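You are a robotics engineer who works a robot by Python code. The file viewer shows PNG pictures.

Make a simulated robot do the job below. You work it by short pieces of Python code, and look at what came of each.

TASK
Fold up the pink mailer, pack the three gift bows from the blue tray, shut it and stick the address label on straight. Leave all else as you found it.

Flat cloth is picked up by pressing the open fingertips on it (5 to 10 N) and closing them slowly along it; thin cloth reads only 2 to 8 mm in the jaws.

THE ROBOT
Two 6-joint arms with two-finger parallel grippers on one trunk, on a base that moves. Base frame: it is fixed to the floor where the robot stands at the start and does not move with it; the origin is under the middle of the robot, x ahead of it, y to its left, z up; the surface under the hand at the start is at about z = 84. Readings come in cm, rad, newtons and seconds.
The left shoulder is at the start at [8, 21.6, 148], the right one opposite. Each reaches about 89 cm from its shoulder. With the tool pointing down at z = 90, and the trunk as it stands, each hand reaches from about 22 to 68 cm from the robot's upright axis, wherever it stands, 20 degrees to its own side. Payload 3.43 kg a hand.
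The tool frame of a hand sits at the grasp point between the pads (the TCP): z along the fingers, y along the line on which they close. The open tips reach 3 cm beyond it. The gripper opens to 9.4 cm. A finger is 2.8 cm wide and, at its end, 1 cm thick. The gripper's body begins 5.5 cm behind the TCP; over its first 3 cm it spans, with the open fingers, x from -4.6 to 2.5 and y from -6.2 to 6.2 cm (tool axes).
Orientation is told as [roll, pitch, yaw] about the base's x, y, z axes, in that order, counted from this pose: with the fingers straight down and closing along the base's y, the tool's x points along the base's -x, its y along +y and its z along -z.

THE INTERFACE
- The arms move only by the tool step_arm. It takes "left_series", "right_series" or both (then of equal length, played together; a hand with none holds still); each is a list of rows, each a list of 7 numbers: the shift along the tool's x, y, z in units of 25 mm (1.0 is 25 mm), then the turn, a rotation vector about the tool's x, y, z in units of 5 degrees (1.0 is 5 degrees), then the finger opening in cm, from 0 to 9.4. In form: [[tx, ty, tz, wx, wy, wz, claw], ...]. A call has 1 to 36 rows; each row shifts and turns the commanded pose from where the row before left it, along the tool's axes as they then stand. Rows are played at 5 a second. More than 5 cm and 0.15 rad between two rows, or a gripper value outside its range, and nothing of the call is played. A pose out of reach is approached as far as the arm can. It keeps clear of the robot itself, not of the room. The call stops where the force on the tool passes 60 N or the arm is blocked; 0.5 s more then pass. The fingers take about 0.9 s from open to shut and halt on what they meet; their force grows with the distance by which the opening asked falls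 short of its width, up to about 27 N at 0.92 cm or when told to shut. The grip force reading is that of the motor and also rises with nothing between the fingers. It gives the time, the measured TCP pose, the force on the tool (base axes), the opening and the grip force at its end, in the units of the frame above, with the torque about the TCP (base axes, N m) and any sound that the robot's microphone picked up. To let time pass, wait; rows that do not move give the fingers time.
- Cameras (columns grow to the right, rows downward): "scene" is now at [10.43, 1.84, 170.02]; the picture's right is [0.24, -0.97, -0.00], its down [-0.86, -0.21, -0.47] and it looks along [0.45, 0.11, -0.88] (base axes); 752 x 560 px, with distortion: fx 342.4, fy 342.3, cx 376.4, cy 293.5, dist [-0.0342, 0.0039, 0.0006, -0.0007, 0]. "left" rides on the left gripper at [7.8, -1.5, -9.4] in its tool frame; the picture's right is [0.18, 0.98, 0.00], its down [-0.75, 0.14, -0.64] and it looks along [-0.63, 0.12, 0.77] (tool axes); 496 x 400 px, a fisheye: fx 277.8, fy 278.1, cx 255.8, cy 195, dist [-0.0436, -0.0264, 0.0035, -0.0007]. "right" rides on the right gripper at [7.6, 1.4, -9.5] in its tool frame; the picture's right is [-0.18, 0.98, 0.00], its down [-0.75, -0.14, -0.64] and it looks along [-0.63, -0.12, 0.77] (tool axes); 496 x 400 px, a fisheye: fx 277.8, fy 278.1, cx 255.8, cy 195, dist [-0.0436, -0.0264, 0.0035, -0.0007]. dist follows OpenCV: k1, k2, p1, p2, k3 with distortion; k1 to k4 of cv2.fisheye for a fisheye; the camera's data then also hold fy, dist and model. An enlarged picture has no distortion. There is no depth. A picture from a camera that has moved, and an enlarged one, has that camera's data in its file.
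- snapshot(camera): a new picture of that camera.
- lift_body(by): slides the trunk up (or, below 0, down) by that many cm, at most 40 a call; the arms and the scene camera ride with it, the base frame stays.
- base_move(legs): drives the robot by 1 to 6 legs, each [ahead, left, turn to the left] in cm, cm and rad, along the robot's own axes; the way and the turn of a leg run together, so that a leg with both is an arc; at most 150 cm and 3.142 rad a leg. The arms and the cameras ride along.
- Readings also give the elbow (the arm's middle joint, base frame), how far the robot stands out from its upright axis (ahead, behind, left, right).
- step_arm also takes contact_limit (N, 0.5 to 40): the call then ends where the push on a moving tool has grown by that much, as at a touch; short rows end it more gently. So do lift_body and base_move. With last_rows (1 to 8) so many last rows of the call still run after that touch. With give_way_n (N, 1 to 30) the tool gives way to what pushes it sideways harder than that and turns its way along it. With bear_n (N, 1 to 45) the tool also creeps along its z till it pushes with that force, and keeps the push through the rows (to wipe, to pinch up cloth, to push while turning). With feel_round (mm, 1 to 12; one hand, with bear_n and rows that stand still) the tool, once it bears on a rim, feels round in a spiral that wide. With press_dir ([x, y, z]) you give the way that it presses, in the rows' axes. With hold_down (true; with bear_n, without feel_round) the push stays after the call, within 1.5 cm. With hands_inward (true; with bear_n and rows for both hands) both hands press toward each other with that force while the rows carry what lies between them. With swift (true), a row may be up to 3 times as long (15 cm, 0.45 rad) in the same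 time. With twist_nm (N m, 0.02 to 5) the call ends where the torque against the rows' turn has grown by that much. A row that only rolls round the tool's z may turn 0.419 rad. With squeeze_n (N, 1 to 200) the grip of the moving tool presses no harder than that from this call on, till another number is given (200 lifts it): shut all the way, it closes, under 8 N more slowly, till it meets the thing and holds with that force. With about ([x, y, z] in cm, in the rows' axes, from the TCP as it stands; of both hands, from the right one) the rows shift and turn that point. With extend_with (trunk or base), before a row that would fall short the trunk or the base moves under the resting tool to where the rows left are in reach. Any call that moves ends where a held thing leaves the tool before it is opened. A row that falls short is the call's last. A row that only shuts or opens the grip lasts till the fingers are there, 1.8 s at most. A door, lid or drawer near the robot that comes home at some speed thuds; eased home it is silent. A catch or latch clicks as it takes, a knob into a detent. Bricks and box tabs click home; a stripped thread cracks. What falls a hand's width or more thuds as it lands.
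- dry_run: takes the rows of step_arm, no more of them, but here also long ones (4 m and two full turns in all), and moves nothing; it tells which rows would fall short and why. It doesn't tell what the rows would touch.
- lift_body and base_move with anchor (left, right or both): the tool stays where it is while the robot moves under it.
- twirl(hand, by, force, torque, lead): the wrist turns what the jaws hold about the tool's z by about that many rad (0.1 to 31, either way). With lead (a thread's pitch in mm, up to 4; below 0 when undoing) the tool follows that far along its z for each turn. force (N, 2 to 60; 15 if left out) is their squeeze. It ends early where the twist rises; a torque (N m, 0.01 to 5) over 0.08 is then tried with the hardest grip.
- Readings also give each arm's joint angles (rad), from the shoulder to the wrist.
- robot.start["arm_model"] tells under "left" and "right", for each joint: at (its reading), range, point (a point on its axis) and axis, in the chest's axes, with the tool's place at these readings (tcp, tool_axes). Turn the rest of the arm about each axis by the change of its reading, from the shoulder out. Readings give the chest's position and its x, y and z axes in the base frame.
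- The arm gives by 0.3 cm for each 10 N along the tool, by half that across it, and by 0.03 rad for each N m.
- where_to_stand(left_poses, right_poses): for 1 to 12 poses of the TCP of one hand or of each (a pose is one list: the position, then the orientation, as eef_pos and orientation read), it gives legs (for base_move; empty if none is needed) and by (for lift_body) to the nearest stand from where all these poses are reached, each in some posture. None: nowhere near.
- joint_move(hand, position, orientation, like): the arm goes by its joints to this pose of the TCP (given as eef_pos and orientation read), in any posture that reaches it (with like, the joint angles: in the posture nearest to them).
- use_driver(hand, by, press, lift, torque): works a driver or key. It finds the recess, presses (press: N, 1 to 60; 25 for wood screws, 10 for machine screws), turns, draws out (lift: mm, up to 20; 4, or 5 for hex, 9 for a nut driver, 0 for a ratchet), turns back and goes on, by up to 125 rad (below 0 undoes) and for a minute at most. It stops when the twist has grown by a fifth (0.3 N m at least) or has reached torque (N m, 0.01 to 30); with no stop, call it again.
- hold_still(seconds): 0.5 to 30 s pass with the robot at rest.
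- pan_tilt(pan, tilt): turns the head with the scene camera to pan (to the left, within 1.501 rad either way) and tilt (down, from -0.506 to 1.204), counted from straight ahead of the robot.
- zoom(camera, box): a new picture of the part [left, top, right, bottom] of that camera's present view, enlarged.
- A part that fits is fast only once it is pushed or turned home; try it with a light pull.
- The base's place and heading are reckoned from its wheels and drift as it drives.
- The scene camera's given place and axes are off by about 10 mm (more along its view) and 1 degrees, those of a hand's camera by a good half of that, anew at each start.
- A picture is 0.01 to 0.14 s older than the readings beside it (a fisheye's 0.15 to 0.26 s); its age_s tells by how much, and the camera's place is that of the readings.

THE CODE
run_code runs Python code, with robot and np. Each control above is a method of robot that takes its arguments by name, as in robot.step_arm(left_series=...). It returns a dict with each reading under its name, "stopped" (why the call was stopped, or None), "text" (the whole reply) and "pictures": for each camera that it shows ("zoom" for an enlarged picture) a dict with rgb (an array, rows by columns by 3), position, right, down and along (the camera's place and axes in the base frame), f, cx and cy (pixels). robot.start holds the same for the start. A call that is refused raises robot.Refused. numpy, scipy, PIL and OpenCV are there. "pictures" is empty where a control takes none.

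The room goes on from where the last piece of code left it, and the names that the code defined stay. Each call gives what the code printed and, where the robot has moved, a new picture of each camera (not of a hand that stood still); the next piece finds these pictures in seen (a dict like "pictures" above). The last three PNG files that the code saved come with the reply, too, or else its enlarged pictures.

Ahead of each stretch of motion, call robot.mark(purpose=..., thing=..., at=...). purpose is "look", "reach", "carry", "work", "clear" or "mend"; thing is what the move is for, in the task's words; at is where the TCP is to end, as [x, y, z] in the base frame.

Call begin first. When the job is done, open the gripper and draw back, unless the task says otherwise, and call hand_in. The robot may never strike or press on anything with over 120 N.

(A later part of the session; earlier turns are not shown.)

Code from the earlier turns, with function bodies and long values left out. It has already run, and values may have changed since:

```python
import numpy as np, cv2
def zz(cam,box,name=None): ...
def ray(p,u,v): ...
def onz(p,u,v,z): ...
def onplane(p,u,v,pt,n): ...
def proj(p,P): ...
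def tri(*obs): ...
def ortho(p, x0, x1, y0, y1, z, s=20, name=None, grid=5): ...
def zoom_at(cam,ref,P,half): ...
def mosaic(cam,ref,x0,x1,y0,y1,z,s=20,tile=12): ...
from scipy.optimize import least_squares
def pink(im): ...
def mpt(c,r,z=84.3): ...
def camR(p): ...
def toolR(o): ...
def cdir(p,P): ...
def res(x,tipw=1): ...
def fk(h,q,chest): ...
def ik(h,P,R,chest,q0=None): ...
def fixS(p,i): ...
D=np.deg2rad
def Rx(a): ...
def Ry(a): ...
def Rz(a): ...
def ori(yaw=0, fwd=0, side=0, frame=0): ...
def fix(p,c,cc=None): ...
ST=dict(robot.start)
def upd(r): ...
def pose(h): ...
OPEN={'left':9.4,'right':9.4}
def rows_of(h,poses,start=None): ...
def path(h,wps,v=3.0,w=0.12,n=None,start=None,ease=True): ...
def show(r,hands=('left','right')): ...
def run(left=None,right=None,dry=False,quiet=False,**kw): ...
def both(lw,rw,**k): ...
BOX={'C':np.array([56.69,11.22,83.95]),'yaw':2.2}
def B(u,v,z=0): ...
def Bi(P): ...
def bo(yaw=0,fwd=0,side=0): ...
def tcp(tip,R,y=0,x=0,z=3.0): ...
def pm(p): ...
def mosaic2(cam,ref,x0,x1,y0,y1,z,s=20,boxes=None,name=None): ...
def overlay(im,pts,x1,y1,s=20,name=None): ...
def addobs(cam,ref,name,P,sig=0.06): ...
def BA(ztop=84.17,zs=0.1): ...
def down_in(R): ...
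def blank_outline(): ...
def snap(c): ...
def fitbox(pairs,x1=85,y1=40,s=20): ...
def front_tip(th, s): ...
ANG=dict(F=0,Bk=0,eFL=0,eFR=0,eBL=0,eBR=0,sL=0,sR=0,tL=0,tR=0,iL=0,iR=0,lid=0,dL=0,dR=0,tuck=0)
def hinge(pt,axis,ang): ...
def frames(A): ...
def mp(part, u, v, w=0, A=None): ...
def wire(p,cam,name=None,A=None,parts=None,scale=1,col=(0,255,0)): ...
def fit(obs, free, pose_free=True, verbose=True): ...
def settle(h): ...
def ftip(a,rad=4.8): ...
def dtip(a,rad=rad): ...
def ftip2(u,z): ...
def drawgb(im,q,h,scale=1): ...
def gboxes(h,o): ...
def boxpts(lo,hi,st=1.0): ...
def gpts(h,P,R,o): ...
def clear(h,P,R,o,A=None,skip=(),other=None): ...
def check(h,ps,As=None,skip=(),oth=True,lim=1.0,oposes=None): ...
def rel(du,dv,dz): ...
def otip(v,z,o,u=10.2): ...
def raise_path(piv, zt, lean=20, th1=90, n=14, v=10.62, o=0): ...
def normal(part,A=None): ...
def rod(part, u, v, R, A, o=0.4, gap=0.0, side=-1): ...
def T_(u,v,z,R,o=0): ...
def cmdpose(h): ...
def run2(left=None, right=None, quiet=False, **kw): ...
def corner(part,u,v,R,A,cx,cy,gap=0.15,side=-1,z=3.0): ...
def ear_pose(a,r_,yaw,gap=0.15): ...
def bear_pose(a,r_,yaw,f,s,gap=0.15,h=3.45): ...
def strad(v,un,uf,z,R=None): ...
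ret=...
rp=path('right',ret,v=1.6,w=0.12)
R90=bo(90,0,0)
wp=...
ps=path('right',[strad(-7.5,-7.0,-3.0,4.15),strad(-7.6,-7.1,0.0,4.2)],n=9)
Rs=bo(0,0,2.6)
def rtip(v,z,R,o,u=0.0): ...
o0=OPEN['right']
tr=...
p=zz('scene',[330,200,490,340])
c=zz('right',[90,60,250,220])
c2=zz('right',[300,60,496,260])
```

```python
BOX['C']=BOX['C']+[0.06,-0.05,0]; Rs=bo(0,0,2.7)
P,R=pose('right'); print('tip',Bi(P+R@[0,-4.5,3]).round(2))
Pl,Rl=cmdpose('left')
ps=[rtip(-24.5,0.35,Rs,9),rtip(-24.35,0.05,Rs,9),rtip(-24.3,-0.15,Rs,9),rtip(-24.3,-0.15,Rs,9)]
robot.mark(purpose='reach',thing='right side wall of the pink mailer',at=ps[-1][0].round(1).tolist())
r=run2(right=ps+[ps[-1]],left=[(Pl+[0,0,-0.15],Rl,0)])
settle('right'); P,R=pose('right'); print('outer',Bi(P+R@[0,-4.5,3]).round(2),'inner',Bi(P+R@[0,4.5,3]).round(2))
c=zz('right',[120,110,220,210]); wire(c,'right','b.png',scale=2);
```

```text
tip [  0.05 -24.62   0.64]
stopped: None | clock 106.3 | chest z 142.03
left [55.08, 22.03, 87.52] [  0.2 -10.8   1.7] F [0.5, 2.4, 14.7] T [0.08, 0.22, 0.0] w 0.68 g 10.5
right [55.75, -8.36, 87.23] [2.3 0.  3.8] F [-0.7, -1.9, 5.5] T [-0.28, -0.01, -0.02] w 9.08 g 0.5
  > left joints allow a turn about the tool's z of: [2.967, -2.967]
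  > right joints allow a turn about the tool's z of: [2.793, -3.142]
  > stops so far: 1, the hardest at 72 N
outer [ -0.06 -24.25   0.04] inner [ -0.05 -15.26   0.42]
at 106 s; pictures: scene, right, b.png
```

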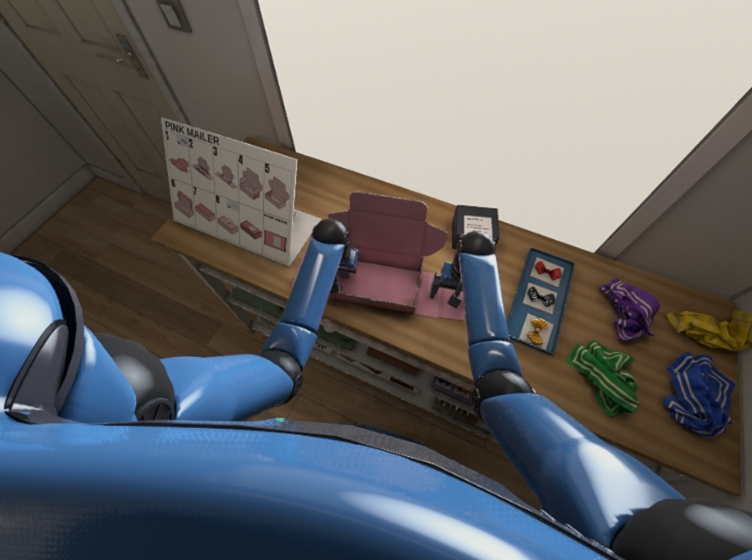

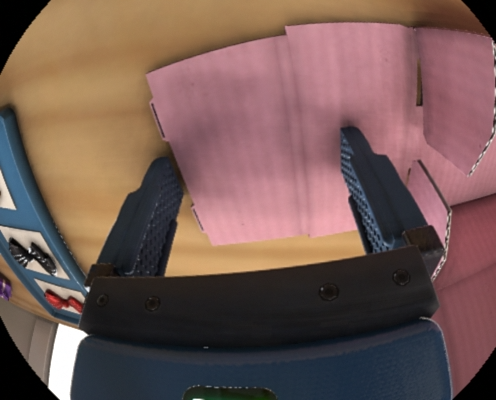

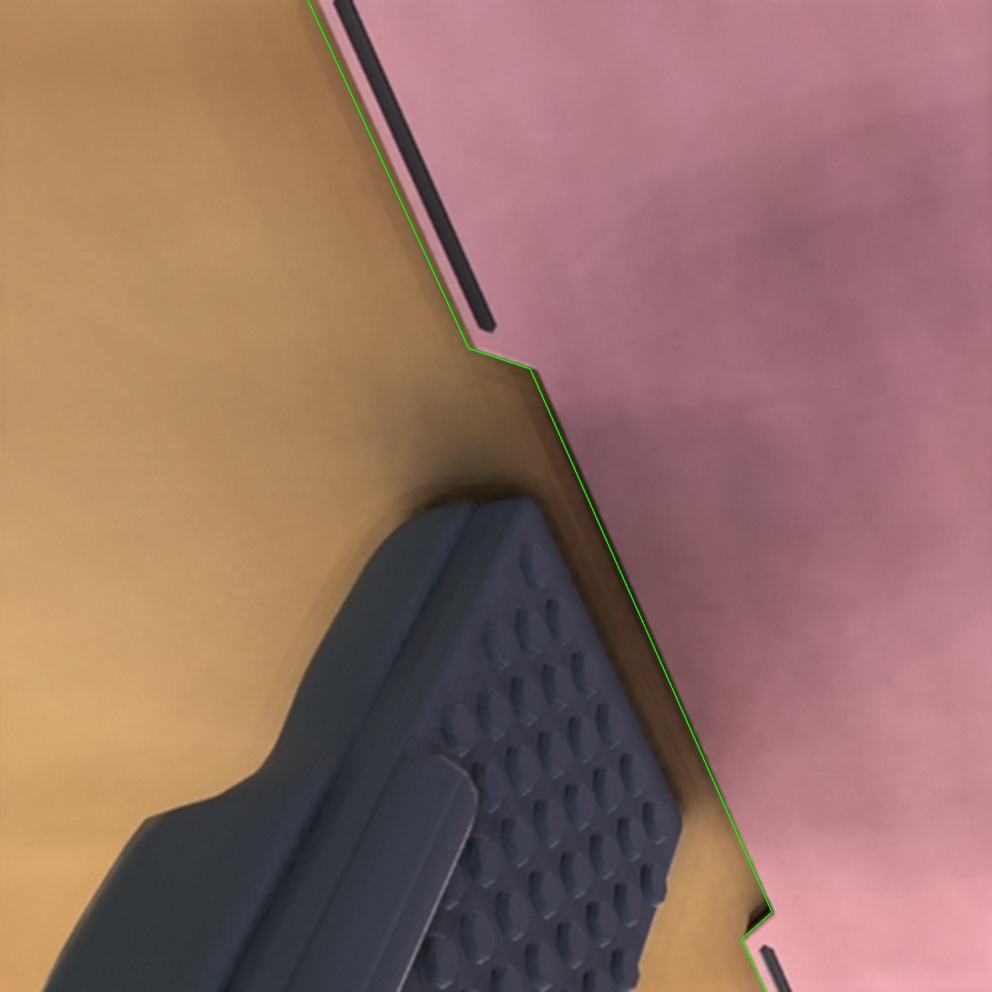

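```python
def chain(al,be,r_):
    top=6.35*np.array([-np.cos(D(al)),np.sin(D(al))]); g1=D(al+be/2); g=D(al+be)
    t2=top+0.65*np.array([-np.cos(g1),np.sin(g1)])
    return t2+r_*np.array([-np.cos(g),np.sin(g)]),np.array([-np.sin(g),-np.cos(g)])
def lift_rel():
    e0=chain(0,0,6.05)[0]
    seq=[(0,2.5),(0,6),(0,11),(1.5,16),(5,21),(9,25),(14,28),(19,31),(24,33)]
    return [chain(a,b,6.05)[0]-e0 for a,b in seq]
P,R=pose('right'); Rb=Rz(BOX['yaw'])
rl=[(0.15,0.08),(0.35,0.1),(0.58,0.1),(0.6,0.1),(0.6,0.1)]+[(0.6+d[0],0.1+d[1]) for d in lift_rel()]
L=[(P+Rb@np.array([0,a,b]),R,9) for a,b in rl]
robot.mark(purpose='work',thing='right side wall of the pink mailer',at=L[-1][0].round(1).tolist())
r=run(right=L+[L[-1]],contact_limit=16)
settle('right'); ANG.update(sR=24,tR=16.5,iR=16.5)
P,R=pose('right'); print('outer',Bi(P+R@[0,-4.5,3]).round(2))
p=zz('scene',[330,200,490,340]); wire(p,'scene','a.png')
c=zz('right',[90,0,400,260]); wire(c,'right','b.png',scale=2);
```

```text
stopped: None | clock 111.4 | chest z 142.03
left [55.08, 22.04, 87.52] [  0.2 -10.8   1.7] F [-0.1, 2.2, 14.8] T [0.09, 0.14, -0.03] w 0.68 g 9.6
right [55.53, -4.34, 95.29] [2.8 0.2 3.7] F [-0.6, -0.2, 1.4] T [0.0, -0.02, 0.02] w 9.04 g 0.0
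  > right joints allow a turn about the tool's z of: [2.618, -3.142]
  > stops so far: 1, the hardest at 72 N
outer [-1.000e-02 -2.028e+01  8.150e+00]
at 111 s; pictures: scene, right, a.png, b.png
```

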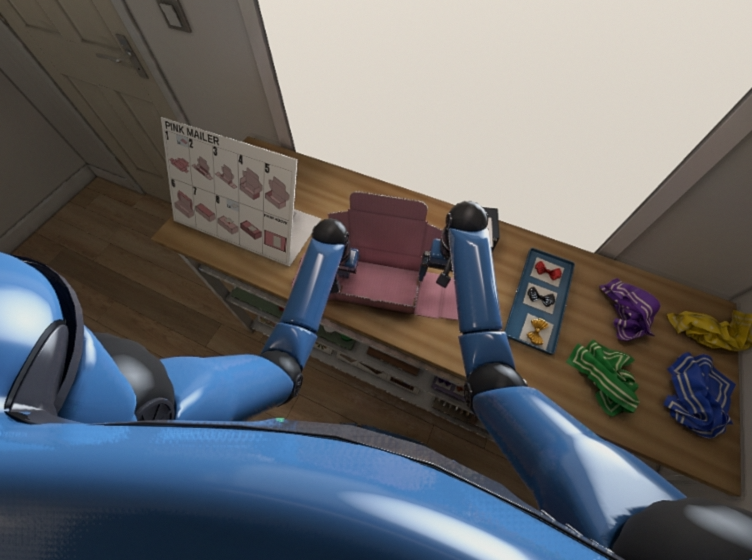

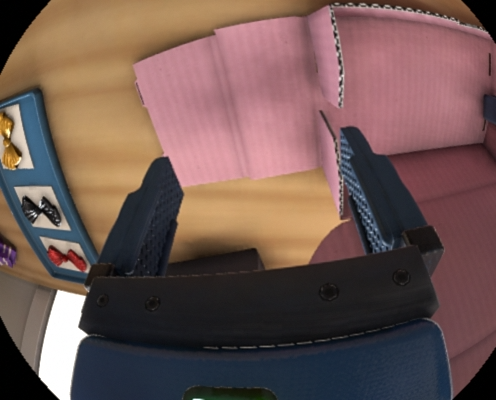

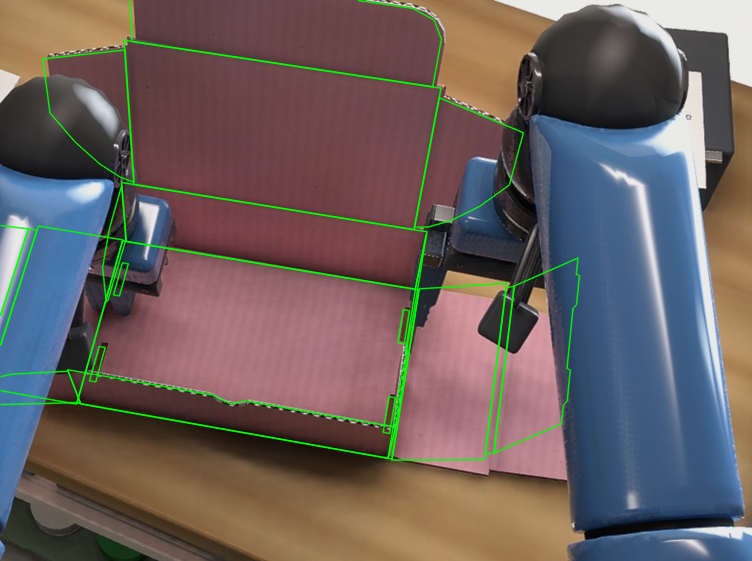

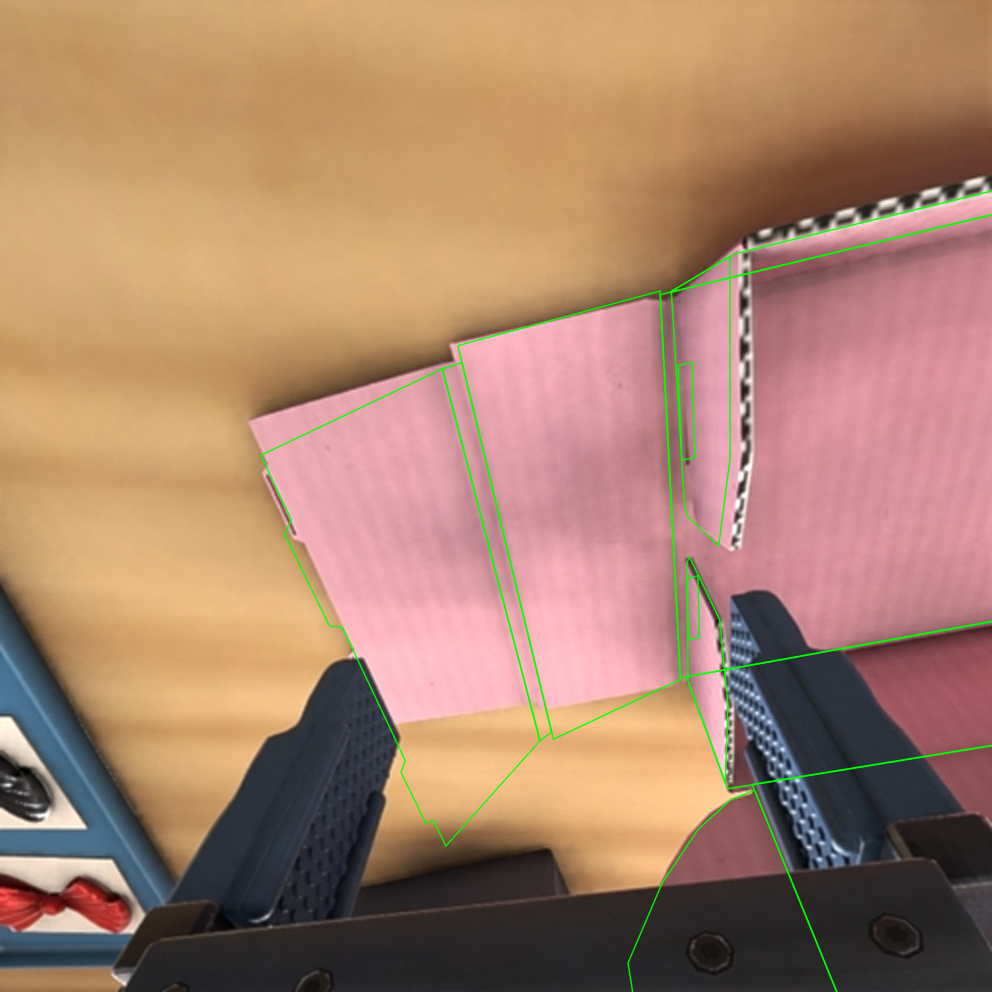

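```python
ANG.update(sR=0,tR=2,iR=2)
c=zz('right',[110,10,350,220]); p=zz('scene',[400,262,480,330]); 
wire(c,'right','b.png',scale=2,A={**ANG,'tR':0,'iR':0}); wire(p,'scene','a.png',A={**ANG,'tR':0,'iR':0})
pl=zz('left',[0,60,110,220]); wire(pl,'left','c.png',scale=2,A={**ANG,'tR':0,'iR':0});
```

```text
at 111 s; pictures: b.png, a.png, c.png
```

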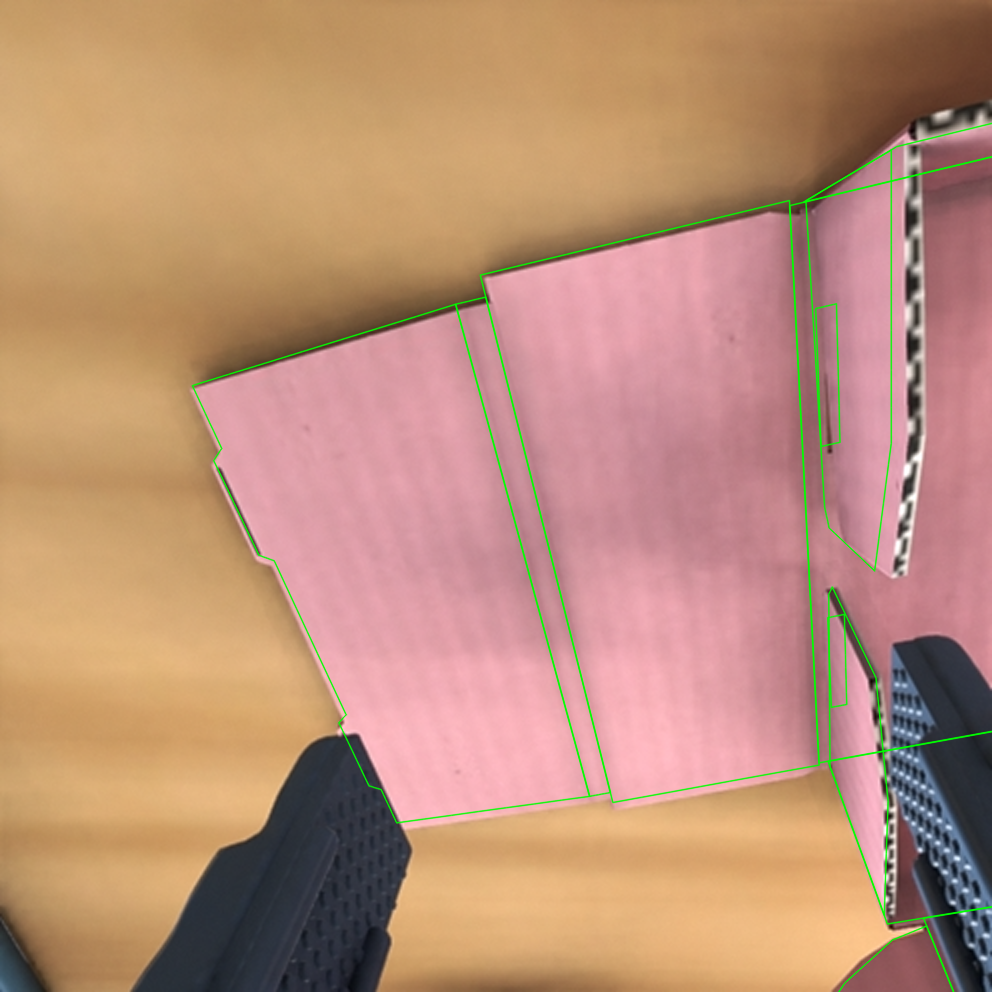

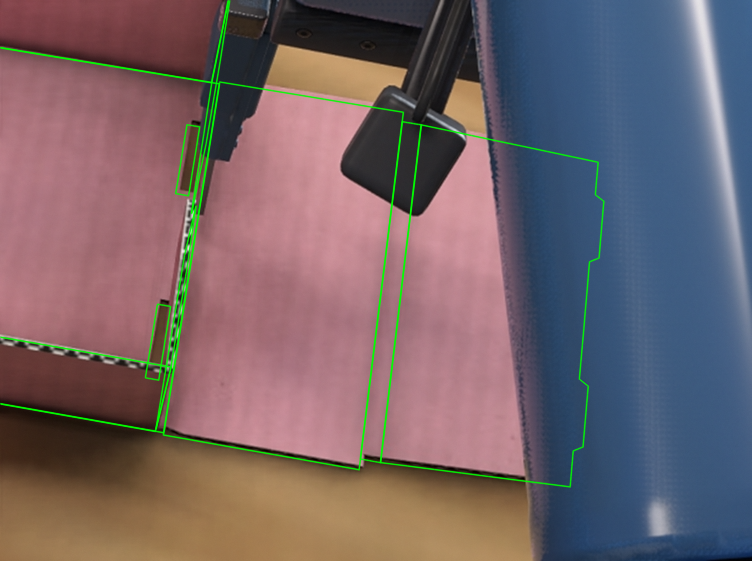

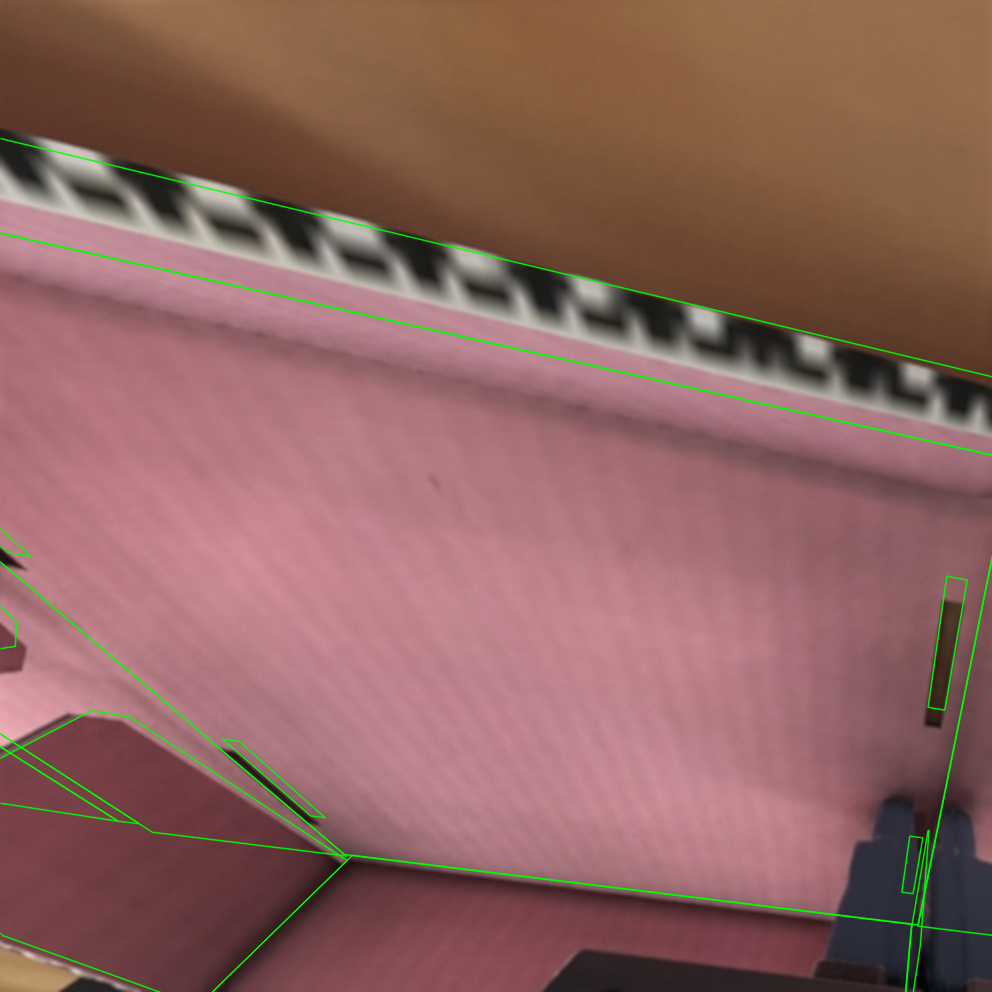

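```python
ANG.update(sR=0,tR=0,iR=0); BOX['C']=BOX['C']+[0.08,0.0,0]; Rs=bo(0,0,2.5)
ps=path('right',[rtip(-23.6,4.5,Rs,9),rtip(-24.45,0.5,Rs,9)],v=2.2)
robot.mark(purpose='mend',thing='right side wall of the pink mailer',at=ps[-1][0].round(1).tolist())
r=run(right=ps,quiet=True)
settle('right'); P,R=pose('right'); print('outer',Bi(P+R@[0,-4.5,3]).round(2))
ps=[rtip(-24.35,0.15,Rs,9),rtip(-24.25,-0.08,Rs,9),rtip(-24.05,-0.08,Rs,9),rtip(-23.8,-0.06,Rs,9),rtip(-23.62,-0.05,Rs,9)]
r=run(right=ps+[ps[-1]]*3)
settle('right'); P,R=pose('right'); print('outer',Bi(P+R@[0,-ST['right_width']/2,3]).round(2),'inner',Bi(P+R@[0,4.5,3]).round(2))
c=zz('right',[120,110,220,210]); wire(c,'right','b.png',scale=2);
```

```text
outer [ -0.08 -24.54   0.4 ]
stopped: None | clock 114.6 | chest z 142.09
left [55.08, 22.03, 87.52] [  0.3 -10.8   1.7] F [0.2, 4.8, 13.9] T [0.13, 0.2, 0.02] w 0.68 g 9.8
right [55.94, -7.84, 87.14] [ 1.8 -0.1  3.8] F [0.7, -6.0, 1.1] T [-0.29, -0.03, -0.02] w 9.15 g 3.4
  > right joints allow a turn about the tool's z of: [2.793, -3.142]
  > stops so far: 1, the hardest at 72 N
outer [ 1.200e-01 -2.397e+01  1.000e-02] inner [  0.15 -14.9    0.29]
at 115 s; pictures: scene, right, b.png
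```

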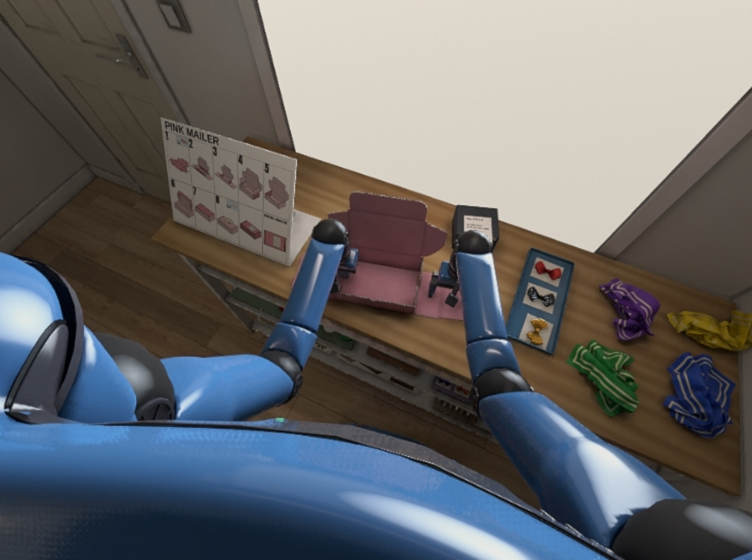

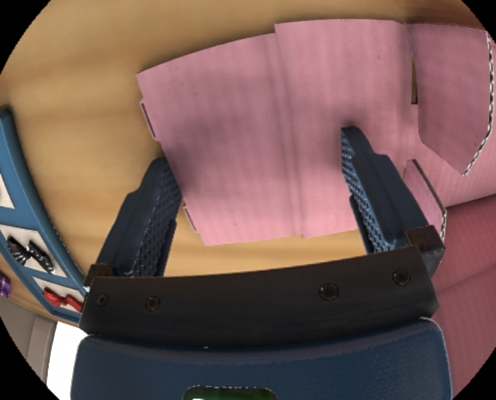

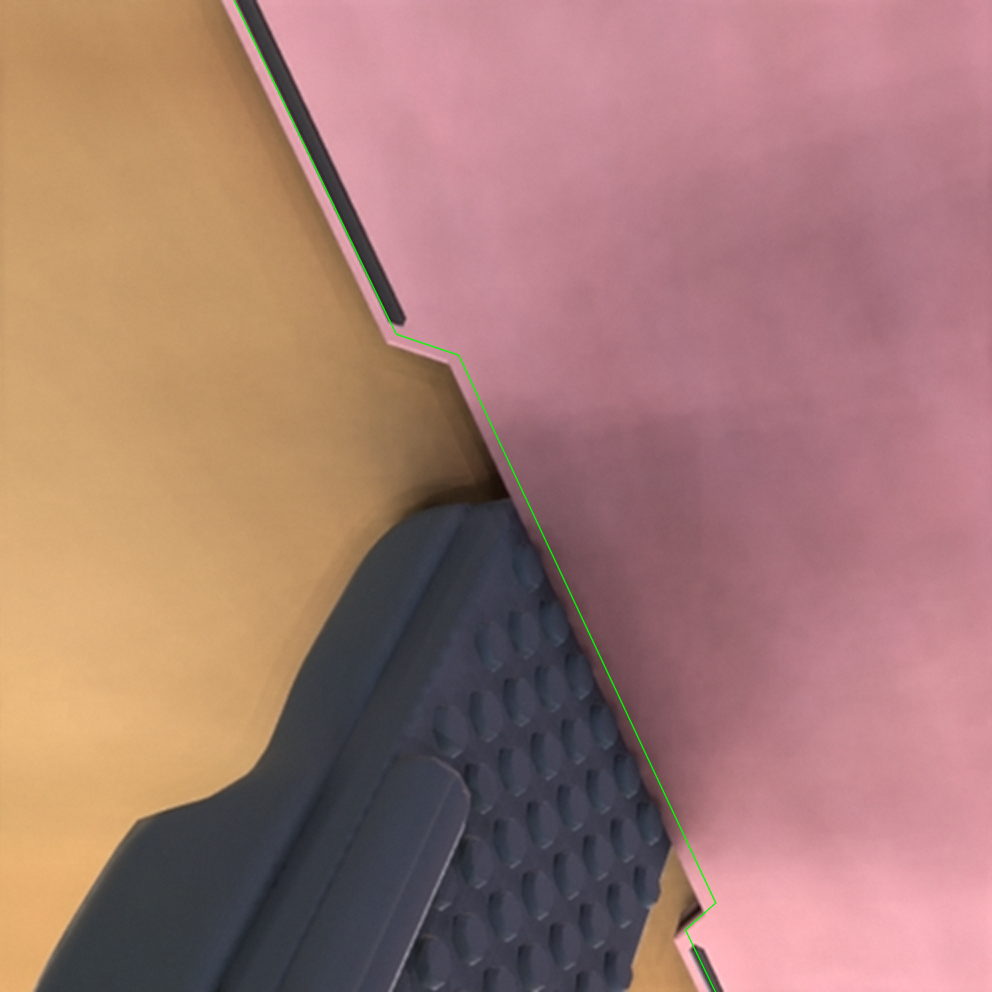

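```python
P,R=pose('right'); e0=chain(0,0,6.05)[0]
seq=[(0,1.5,.02),(0,3.5,.04),(0,6,.05),(0,9,.06),(0,12.5,.06),(0,16,.06),(0,20,.05)]
rl=[chain(a,b,6.05)[0]-e0+[e,0] for a,b,e in seq]
L=[(P+Rb@np.array([0,a,b]),R,9) for a,b in rl]
robot.mark(purpose='work',thing='right side wall of the pink mailer',at=L[-1][0].round(1).tolist())
r=run(right=L+[L[-1]]*2,contact_limit=16); last=rl[-1]
settle('right'); ANG.update(sR=0,tR=10,iR=10)
P,R=pose('right'); print('outer',Bi(P+R@[0,-ST['right_width']/2,3]).round(2))
c=zz('right',[90,10,350,230]); wire(c,'right','b.png',scale=2);
```

```text
stopped: None | clock 116.6 | chest z 142.09
left [55.08, 22.04, 87.52] [  0.4 -11.    1.8] F [-1.1, 3.2, 14.4] T [0.13, 0.18, 0.0] w 0.68 g 9.9
right [55.81, -7.6, 89.23] [1.8 0.1 3.5] F [0.6, -9.0, 0.9] T [-0.34, 0.02, -0.08] w 9.2 g 3.8
  > right joints allow a turn about the tool's z of: [2.793, -3.142]
  > stops so far: 1, the hardest at 72 N
outer [  0.08 -23.63   2.32]
at 117 s; pictures: scene, right, b.png
```

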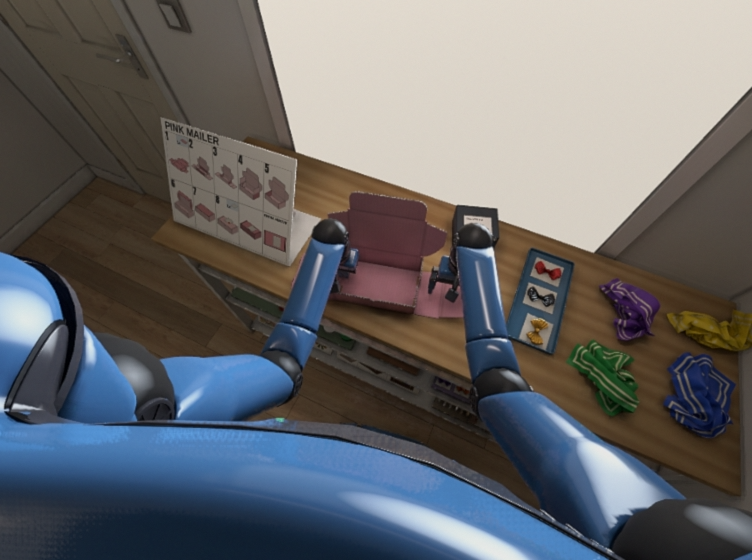

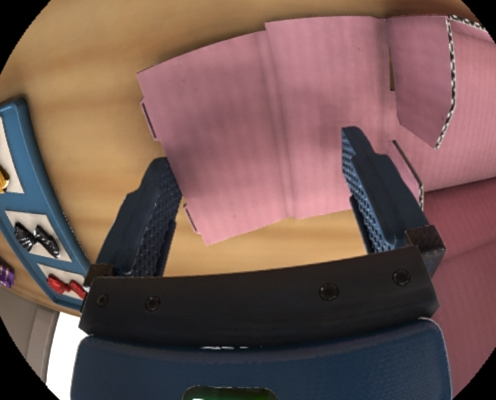

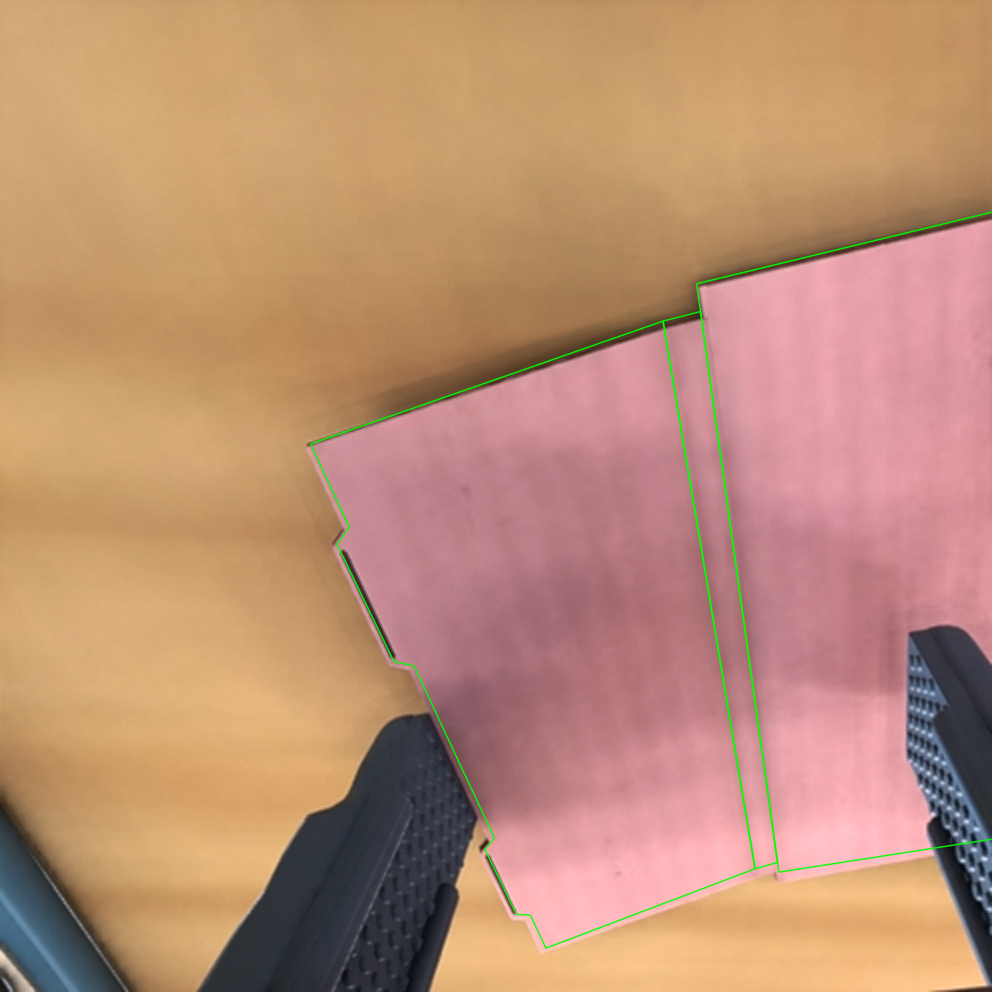

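```python
P,R=pose('right')
seq=[(0,26,.03),(2,31,0),(6,35,0),(11,38,0),(16,40,0),(21,41,0)]
rl=[chain(a,b,6.05)[0]-e0+[e,0]-last for a,b,e in seq]
L=[(P+Rb@np.array([0,a,b]),R,9) for a,b in rl]
robot.mark(purpose='work',thing='right side wall of the pink mailer',at=L[-1][0].round(1).tolist())
r=run(right=L+[L[-1]],contact_limit=18)
settle('right'); ANG.update(sR=21,tR=23,iR=23)
P,R=pose('right'); print('outer',Bi(P+R@[0,-ST['right_width']/2,3]).round(2))
c=zz('right',[90,10,350,260]); wire(c,'right','b.png',scale=2)
p=zz('scene',[380,230,490,340]); wire(p,'scene','a.png');
```

```text
stopped: None | clock 119.7 | chest z 142.05
left [55.08, 22.05, 87.52] [  0.2 -10.8   1.7] F [-1.1, 3.1, 15.0] T [0.1, 0.17, 0.0] w 0.68 g 9.8
right [55.59, -4.01, 95.15] [2.3 0.1 3.7] F [-1.3, -0.9, -0.3] T [-0.06, -0.04, -0.05] w 9.07 g 1.5
  > right joints allow a turn about the tool's z of: [2.618, -3.142]
  > stops so far: 1, the hardest at 72 N
outer [  0.03 -19.9    8.05]
at 120 s; pictures: scene, right, b.png, a.png
```

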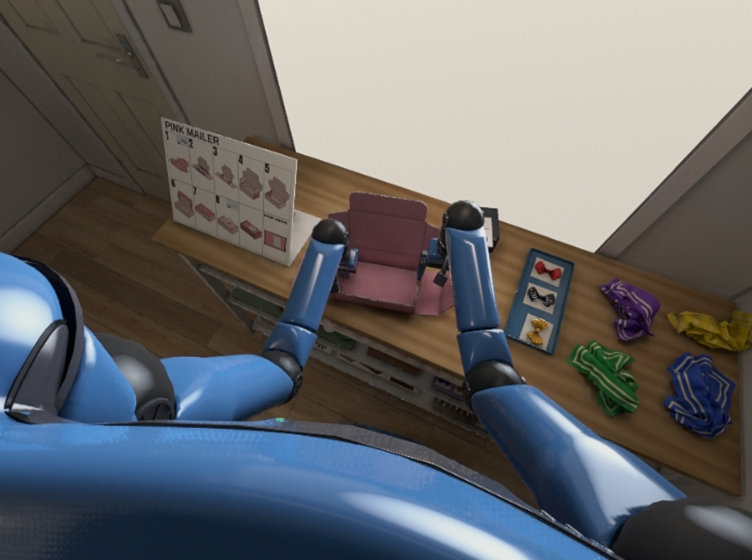

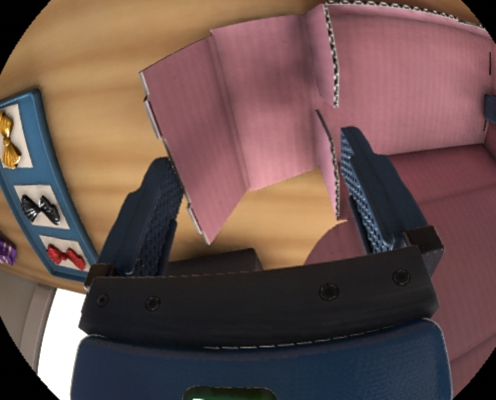

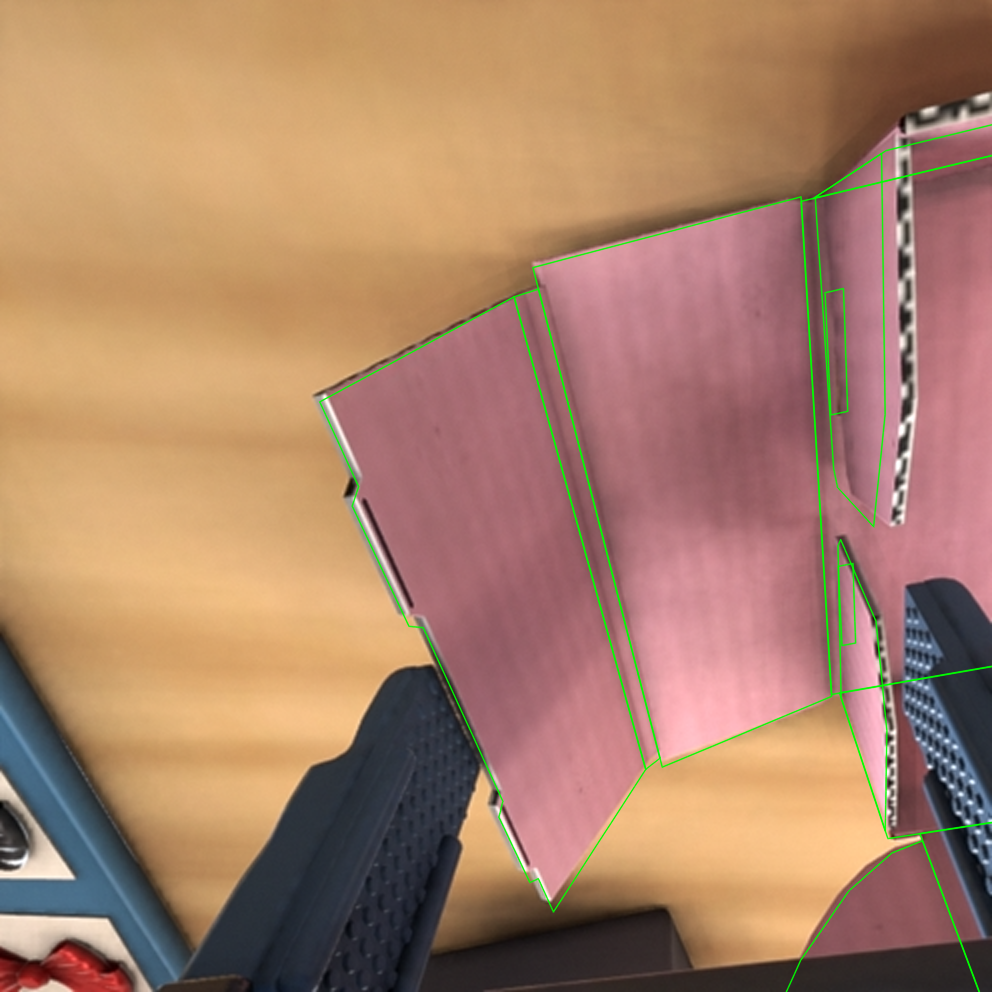

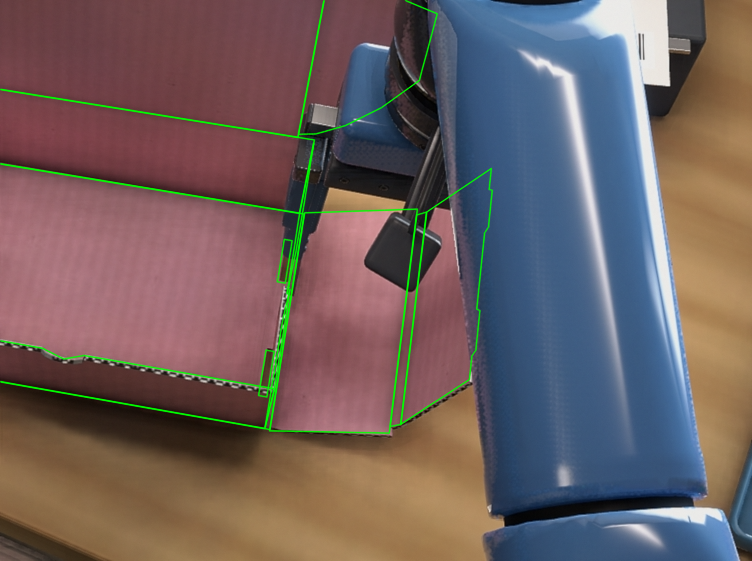

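```python
def sidepose(s,c,lam,o,u=0.0,f=0):
    # c: (x inward from the crease, z) of the centre of the inner finger's rounded tip; s=-1 right side, +1 left side
    Rk=bo(0,f,-s*lam); y=np.array([np.cos(D(lam)),np.sin(D(lam))]); zt=np.array([np.sin(D(lam)),-np.cos(D(lam))])
    t=np.array(c)-(o/2+0.4)*y-2.6*zt
    return (B(u,s*(10.85-t[0]),t[1]),Rk,o)
P,R=pose('right'); vv=Rb@np.array([0,1.,0])
wp=[(P-vv*2.2+[0,0,0.1],R,8.5),sidepose(-1,(-7.5,8.6),10,4.0),sidepose(-1,(-12.6,7.6),22,0.5),sidepose(-1,(-14.4,4.9),32,0),sidepose(-1,(-13.0,3.0),35,0)]
ps=path('right',wp,v=2.2,w=0.1)
ANG.update(sR=12,tR=14,iR=14)
check('right',[(a,b,max(c,.2)) for a,b,c in ps][3:],lim=0.6); print(len(ps))
robot.mark(purpose='reach',thing='right side wall of the pink mailer',at=ps[-1][0].round(1).tolist())
r=run(right=ps)
settle('right'); print(pose('right')[0]-ps[-1][0])
c=zz('right',[170,10,440,260]); wire(c,'right','b.png',scale=2)
p=zz('scene',[380,230,490,340]); wire(p,'scene','a.png');
```

```text
checked 8
11
stopped: None | clock 122.4 | chest z 142.05
left [55.08, 22.04, 87.52] [  0.2 -10.8   1.7] F [-0.4, 2.7, 14.3] T [0.1, 0.23, 0.03] w 0.68 g 10.1
right [56.37, -14.03, 88.78] [35.   0.2  4. ] F [0.3, -0.6, -1.2] T [0.02, -0.03, 0.04] w 0.0 g 21.5
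  > right joints allow a turn about the tool's z of: [3.142, -2.793]
  > stops so far: 1, the hardest at 72 N
[-0.00880074  0.09768341  0.04563526]
at 122 s; pictures: scene, right, b.png, a.png
```

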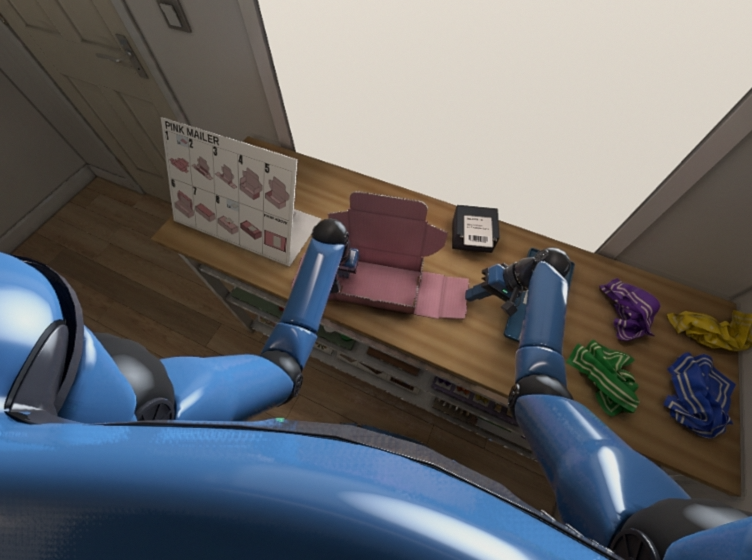

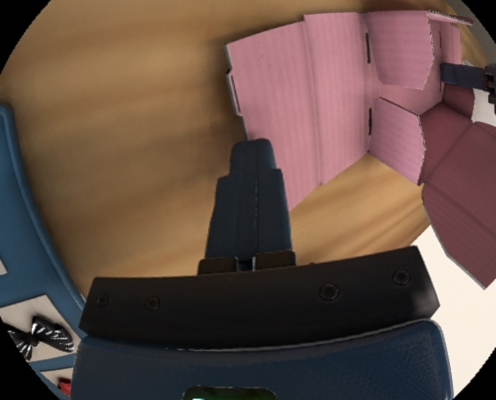

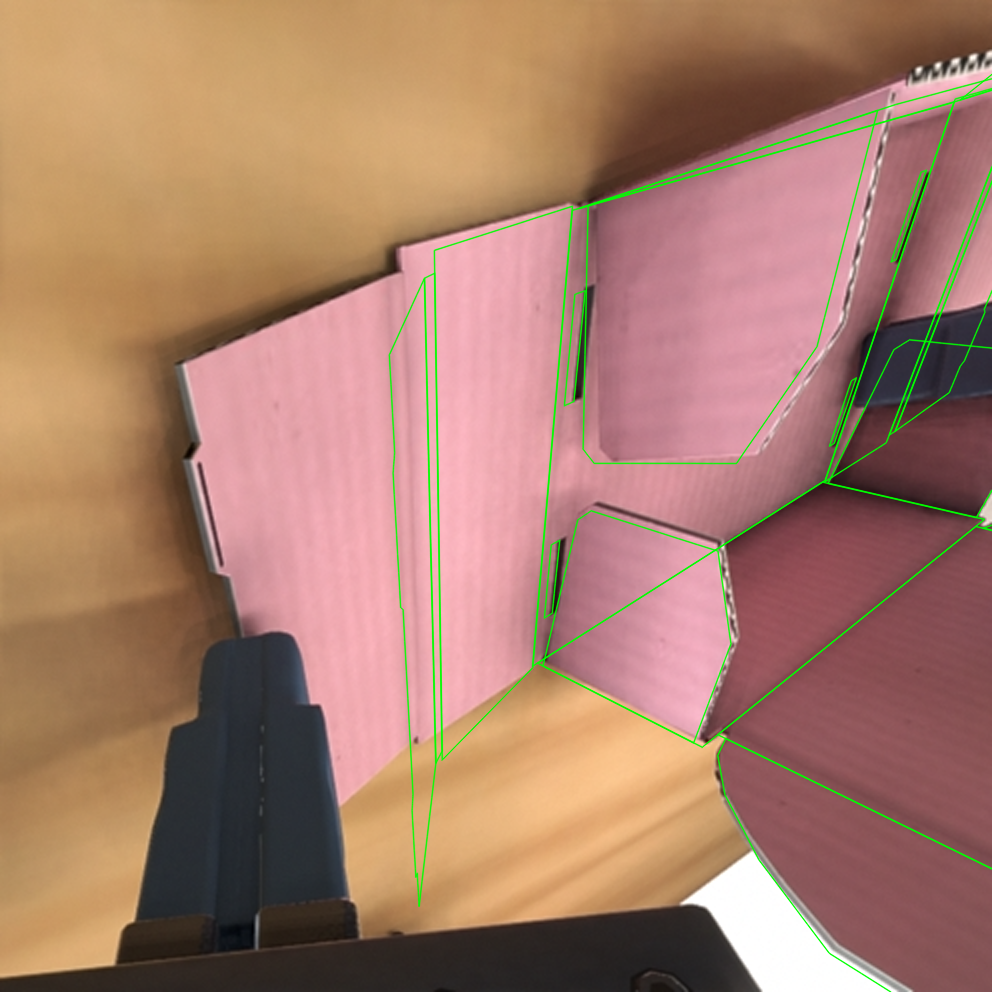

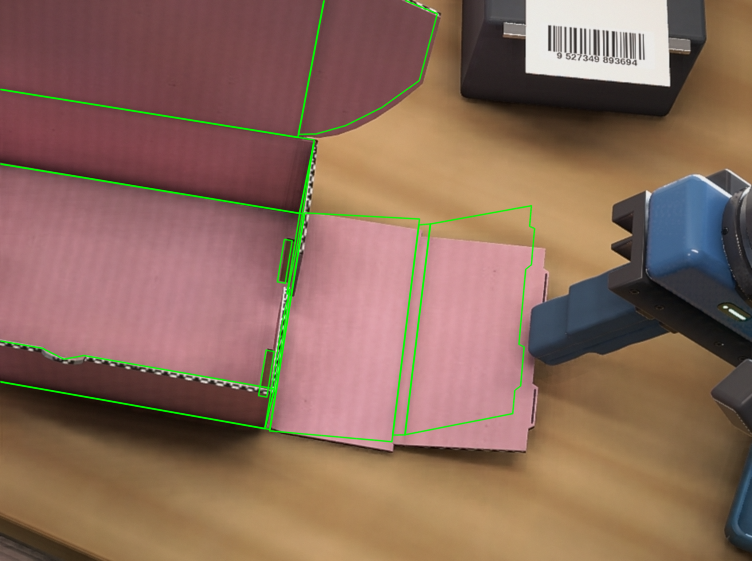

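```python
ANG.update(sR=3,tR=5,iR=5)
def fit2(obs,free,tie=None,pose_free=True):
    def f(x):
        if pose_free: BOX['C']=np.array([x[0],x[1],BOX['C'][2]]); BOX['yaw']=x[2]
        ANG.update(dict(zip(free,x[3:])))
        for a,b in (tie or {}).items(): ANG[a]=ANG[b]
        r=[]
        for p,c,part,u,v,a,b in obs:
            o,d=ray(fix(p,c),a,b); w=mp(part,u,v,0.1)-o; r+=list(w-d*(w@d))
        return np.array(r+[1e-4*(x[i]-x0[i]) for i in range(len(x))])
    x0=np.array([*BOX['C'][:2],BOX['yaw'],*[ANG[k] for k in free]],float)
    s=least_squares(f,x0); r=f(s.x)[:3*len(obs)].reshape(-1,3)
    print('C',BOX['C'].round(2),'yaw',round(BOX['yaw'],2),{k:round(float(ANG[k]),1) for k in free},'res',np.linalg.norm(r,axis=1).round(2))
fit2([(c,'right','iR',-6.16,-23.87,186/2,364/2),(c,'right','sR',-6.78,-17.2,401/2,246/2),(c,'right','sR',6.78,-17.2,419/2,745/2),(c,'right','base',-3.5+1.37,-10.2,576/2,400/2),(c,'right','base',3.5+1.37,-10.2,551/2,615/2),
(p,'scene','iR',-6.16,-23.87,526,450),(p,'scene','iR',6.0,-23.94,545,248),(p,'scene','sR',-6.78,-17.2,393,449),(p,'scene','sR',6.78,-17.2,421,228)],['sR','tR'],{'iR':'tR'})
print(Bi(mp('iR',0,-23.9)))
```

```text
C [54.43 11.54 84.16] yaw 3.6 {'sR': 3.9, 'tR': 5.0} res [0.08 0.03 0.13 0.15 0.09 0.07 0.08 0.1  0.06]
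[ 2.56815802e-15 -2.37021434e+01  1.97517111e+00]
at 122 s; pictures: none, as the robot has not moved
```

```python
def roll_pose(s,al,be,lam,r_,o=None,ogap=0.0,u=0.0,f=0):
    y=np.array([np.cos(D(lam)),np.sin(D(lam))]); zt=np.array([np.sin(D(lam)),-np.cos(D(lam))])
    if al+be<90-lam:
        e,_=chain(al,be,6.05); c=e+(6.05-r_)*zt-0.65*y
    else:
        pt,n=chain(al,be,r_); c=pt+0.65*n
    so=None
    if o is None:
        no=np.array([-np.sin(D(al)),-np.cos(D(al))]); q=c+0.4*zt
        o=((q@no)-0.15-ogap)/(y@no)-0.4
    eo=c-(o+0.4)*y+0.4*zt
    info=(al,be,lam,round(o,2),'c',c.round(2),'outer tip',eo.round(2))
    return sidepose(s,c,lam,o,u,f),info
spec1=[(7,19,45,4.7,0),(12,28,45,4.7,0),(20,37,44,4.7,0.5),(33,45,42,4.7,2),(48,52,40,4.7,3.5),(61,60,38,4.65,4.5),(70,70,36,4.6,5),(75,80,35,4.55,5.1),(79,90,32,4.5,None)]
spec2=[(84,102,25,4.5,None),(87,116,19,4.45,None),(88,132,14,4.4,None),(89,148,10,4.4,None)]
def sideA(s,al,be): n='R' if s<0 else 'L'; return {'s'+n:al,'t'+n:be/2,'i'+n:be/2}
oth=gpts('left',*pose('left'),.7)
for sp in spec1+spec2:
    q,info=roll_pose(-1,*sp); print(info,[x for x in clear('right',q[0],q[1],max(q[2],.1),{**ANG,**sideA(-1,*sp[:2])},other=oth) if x[0]<0.5][:5])
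w0=[sidepose(-1,(-13.9,2.0),41,0),sidepose(-1,(-13.5,1.32),45,0),sidepose(-1,(-12.2,1.32),45,0)]
for q in w0: print([x for x in clear('right',q[0],q[1],.1) if x[0]<2.5][:7])
run(right=w0+[roll_pose(-1,*sp)[0] for sp in spec1+spec2],dry=True);
```

```text
(7, 19, 45, 0, 'c', array([-11.87,   2.2 ]), 'outer tip', array([-11.87,   1.63])) [(0.1, 'tip+', 'iR')]
(12, 28, 45, 0, 'c', array([-10.94,   4.08]), 'outer tip', array([-10.94,   3.51])) [(0.1, 'tip+', 'iR')]
(20, 37, 44, 0.5, 'c', array([-9.58,  6.16]), 'outer tip', array([-9.95,  5.25])) [(0.1, 'tip+', 'iR')]
(33, 45, 42, 2, 'c', array([-7.31,  8.46]), 'outer tip', array([-8.82,  6.55])) [(0.14, 'tip+', 'iR')]
(48, 52, 40, 3.5, 'c', array([-4.25, 10.09]), 'outer tip', array([-6.98,  7.27])) [(0.03, 'tip+', 'iR')]
(61, 60, 38, 4.5, 'c', array([-1.23, 10.52]), 'outer tip', array([-4.84,  7.19])) [(0.14, 'tip+', 'iR')]
(70, 70, 36, 5, 'c', array([ 1.1 , 10.05]), 'outer tip', array([-3.03,  6.55])) [(0.23, 'tip+', 'iR')]
(75, 80, 35, 5.1, 'c', array([2.48, 9.23]), 'outer tip', array([-1.8 ,  5.75])) [(0.21, 'tip+', 'iR'), (0.3, 'tip-', 'sR'), (0.34, 'tip-', 'tR')]
(79, 90, 32, np.float64(5.23), 'c', array([3.45, 8.27]), 'outer tip', array([-1.11,  4.95])) [(0.15, 'tip+', 'iR'), (0.24, 'tip-', 'sR')]
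(84, 102, 25, np.float64(5.23), 'c', array([4.34, 6.95]), 'outer tip', array([-0.59,  4.21])) [(0.1, 'tip+', 'iR'), (0.17, 'tip-', 'sR')]
(87, 116, 19, np.float64(4.9), 'c', array([4.55, 5.57]), 'outer tip', array([-0.33,  3.47])) [(0.11, 'tip+', 'iR'), (0.2, 'tip-', 'sR')]
(88, 132, 14, np.float64(4.23), 'c', array([4.15, 4.3 ]), 'outer tip', array([-0.25,  2.79])) [(0.16, 'tip+', 'iR'), (0.16, 'tip-', 'sR')]
(89, 148, 10, np.float64(3.37), 'c', array([3.45, 3.2 ]), 'outer tip', array([-0.19,  2.15])) [(0.18, 'tip-', 'sR'), (0.22, 'tip+', 'iR'), (0.46, 'tip-', 'eFR'), (0.47, 'tip-', 'eBR')]
[(0.38, 'tip+', 'iR'), (0.97, 'tip-', 'table'), (1.26, 'tip-', 'iR'), (1.63, 'tip+', 'table'), (2.18, 'fin-', 'table')]
[(0.24, 'tip-', 'table'), (0.37, 'tip+', 'iR'), (0.95, 'tip+', 'table'), (1.3, 'fin-', 'table'), (1.37, 'tip-', 'iR'), (1.89, 'fin+', 'iR'), (2.27, 'fin-', 'iR')]
[(-0.44, 'tip+', 'iR'), (0.24, 'tip-', 'table'), (0.45, 'tip-', 'iR'), (0.95, 'tip+', 'table'), (0.98, 'fin+', 'iR'), (1.08, 'fin-', 'iR'), (1.3, 'fin-', 'table')]
every row is in reach
at 122 s; pictures: scene
```

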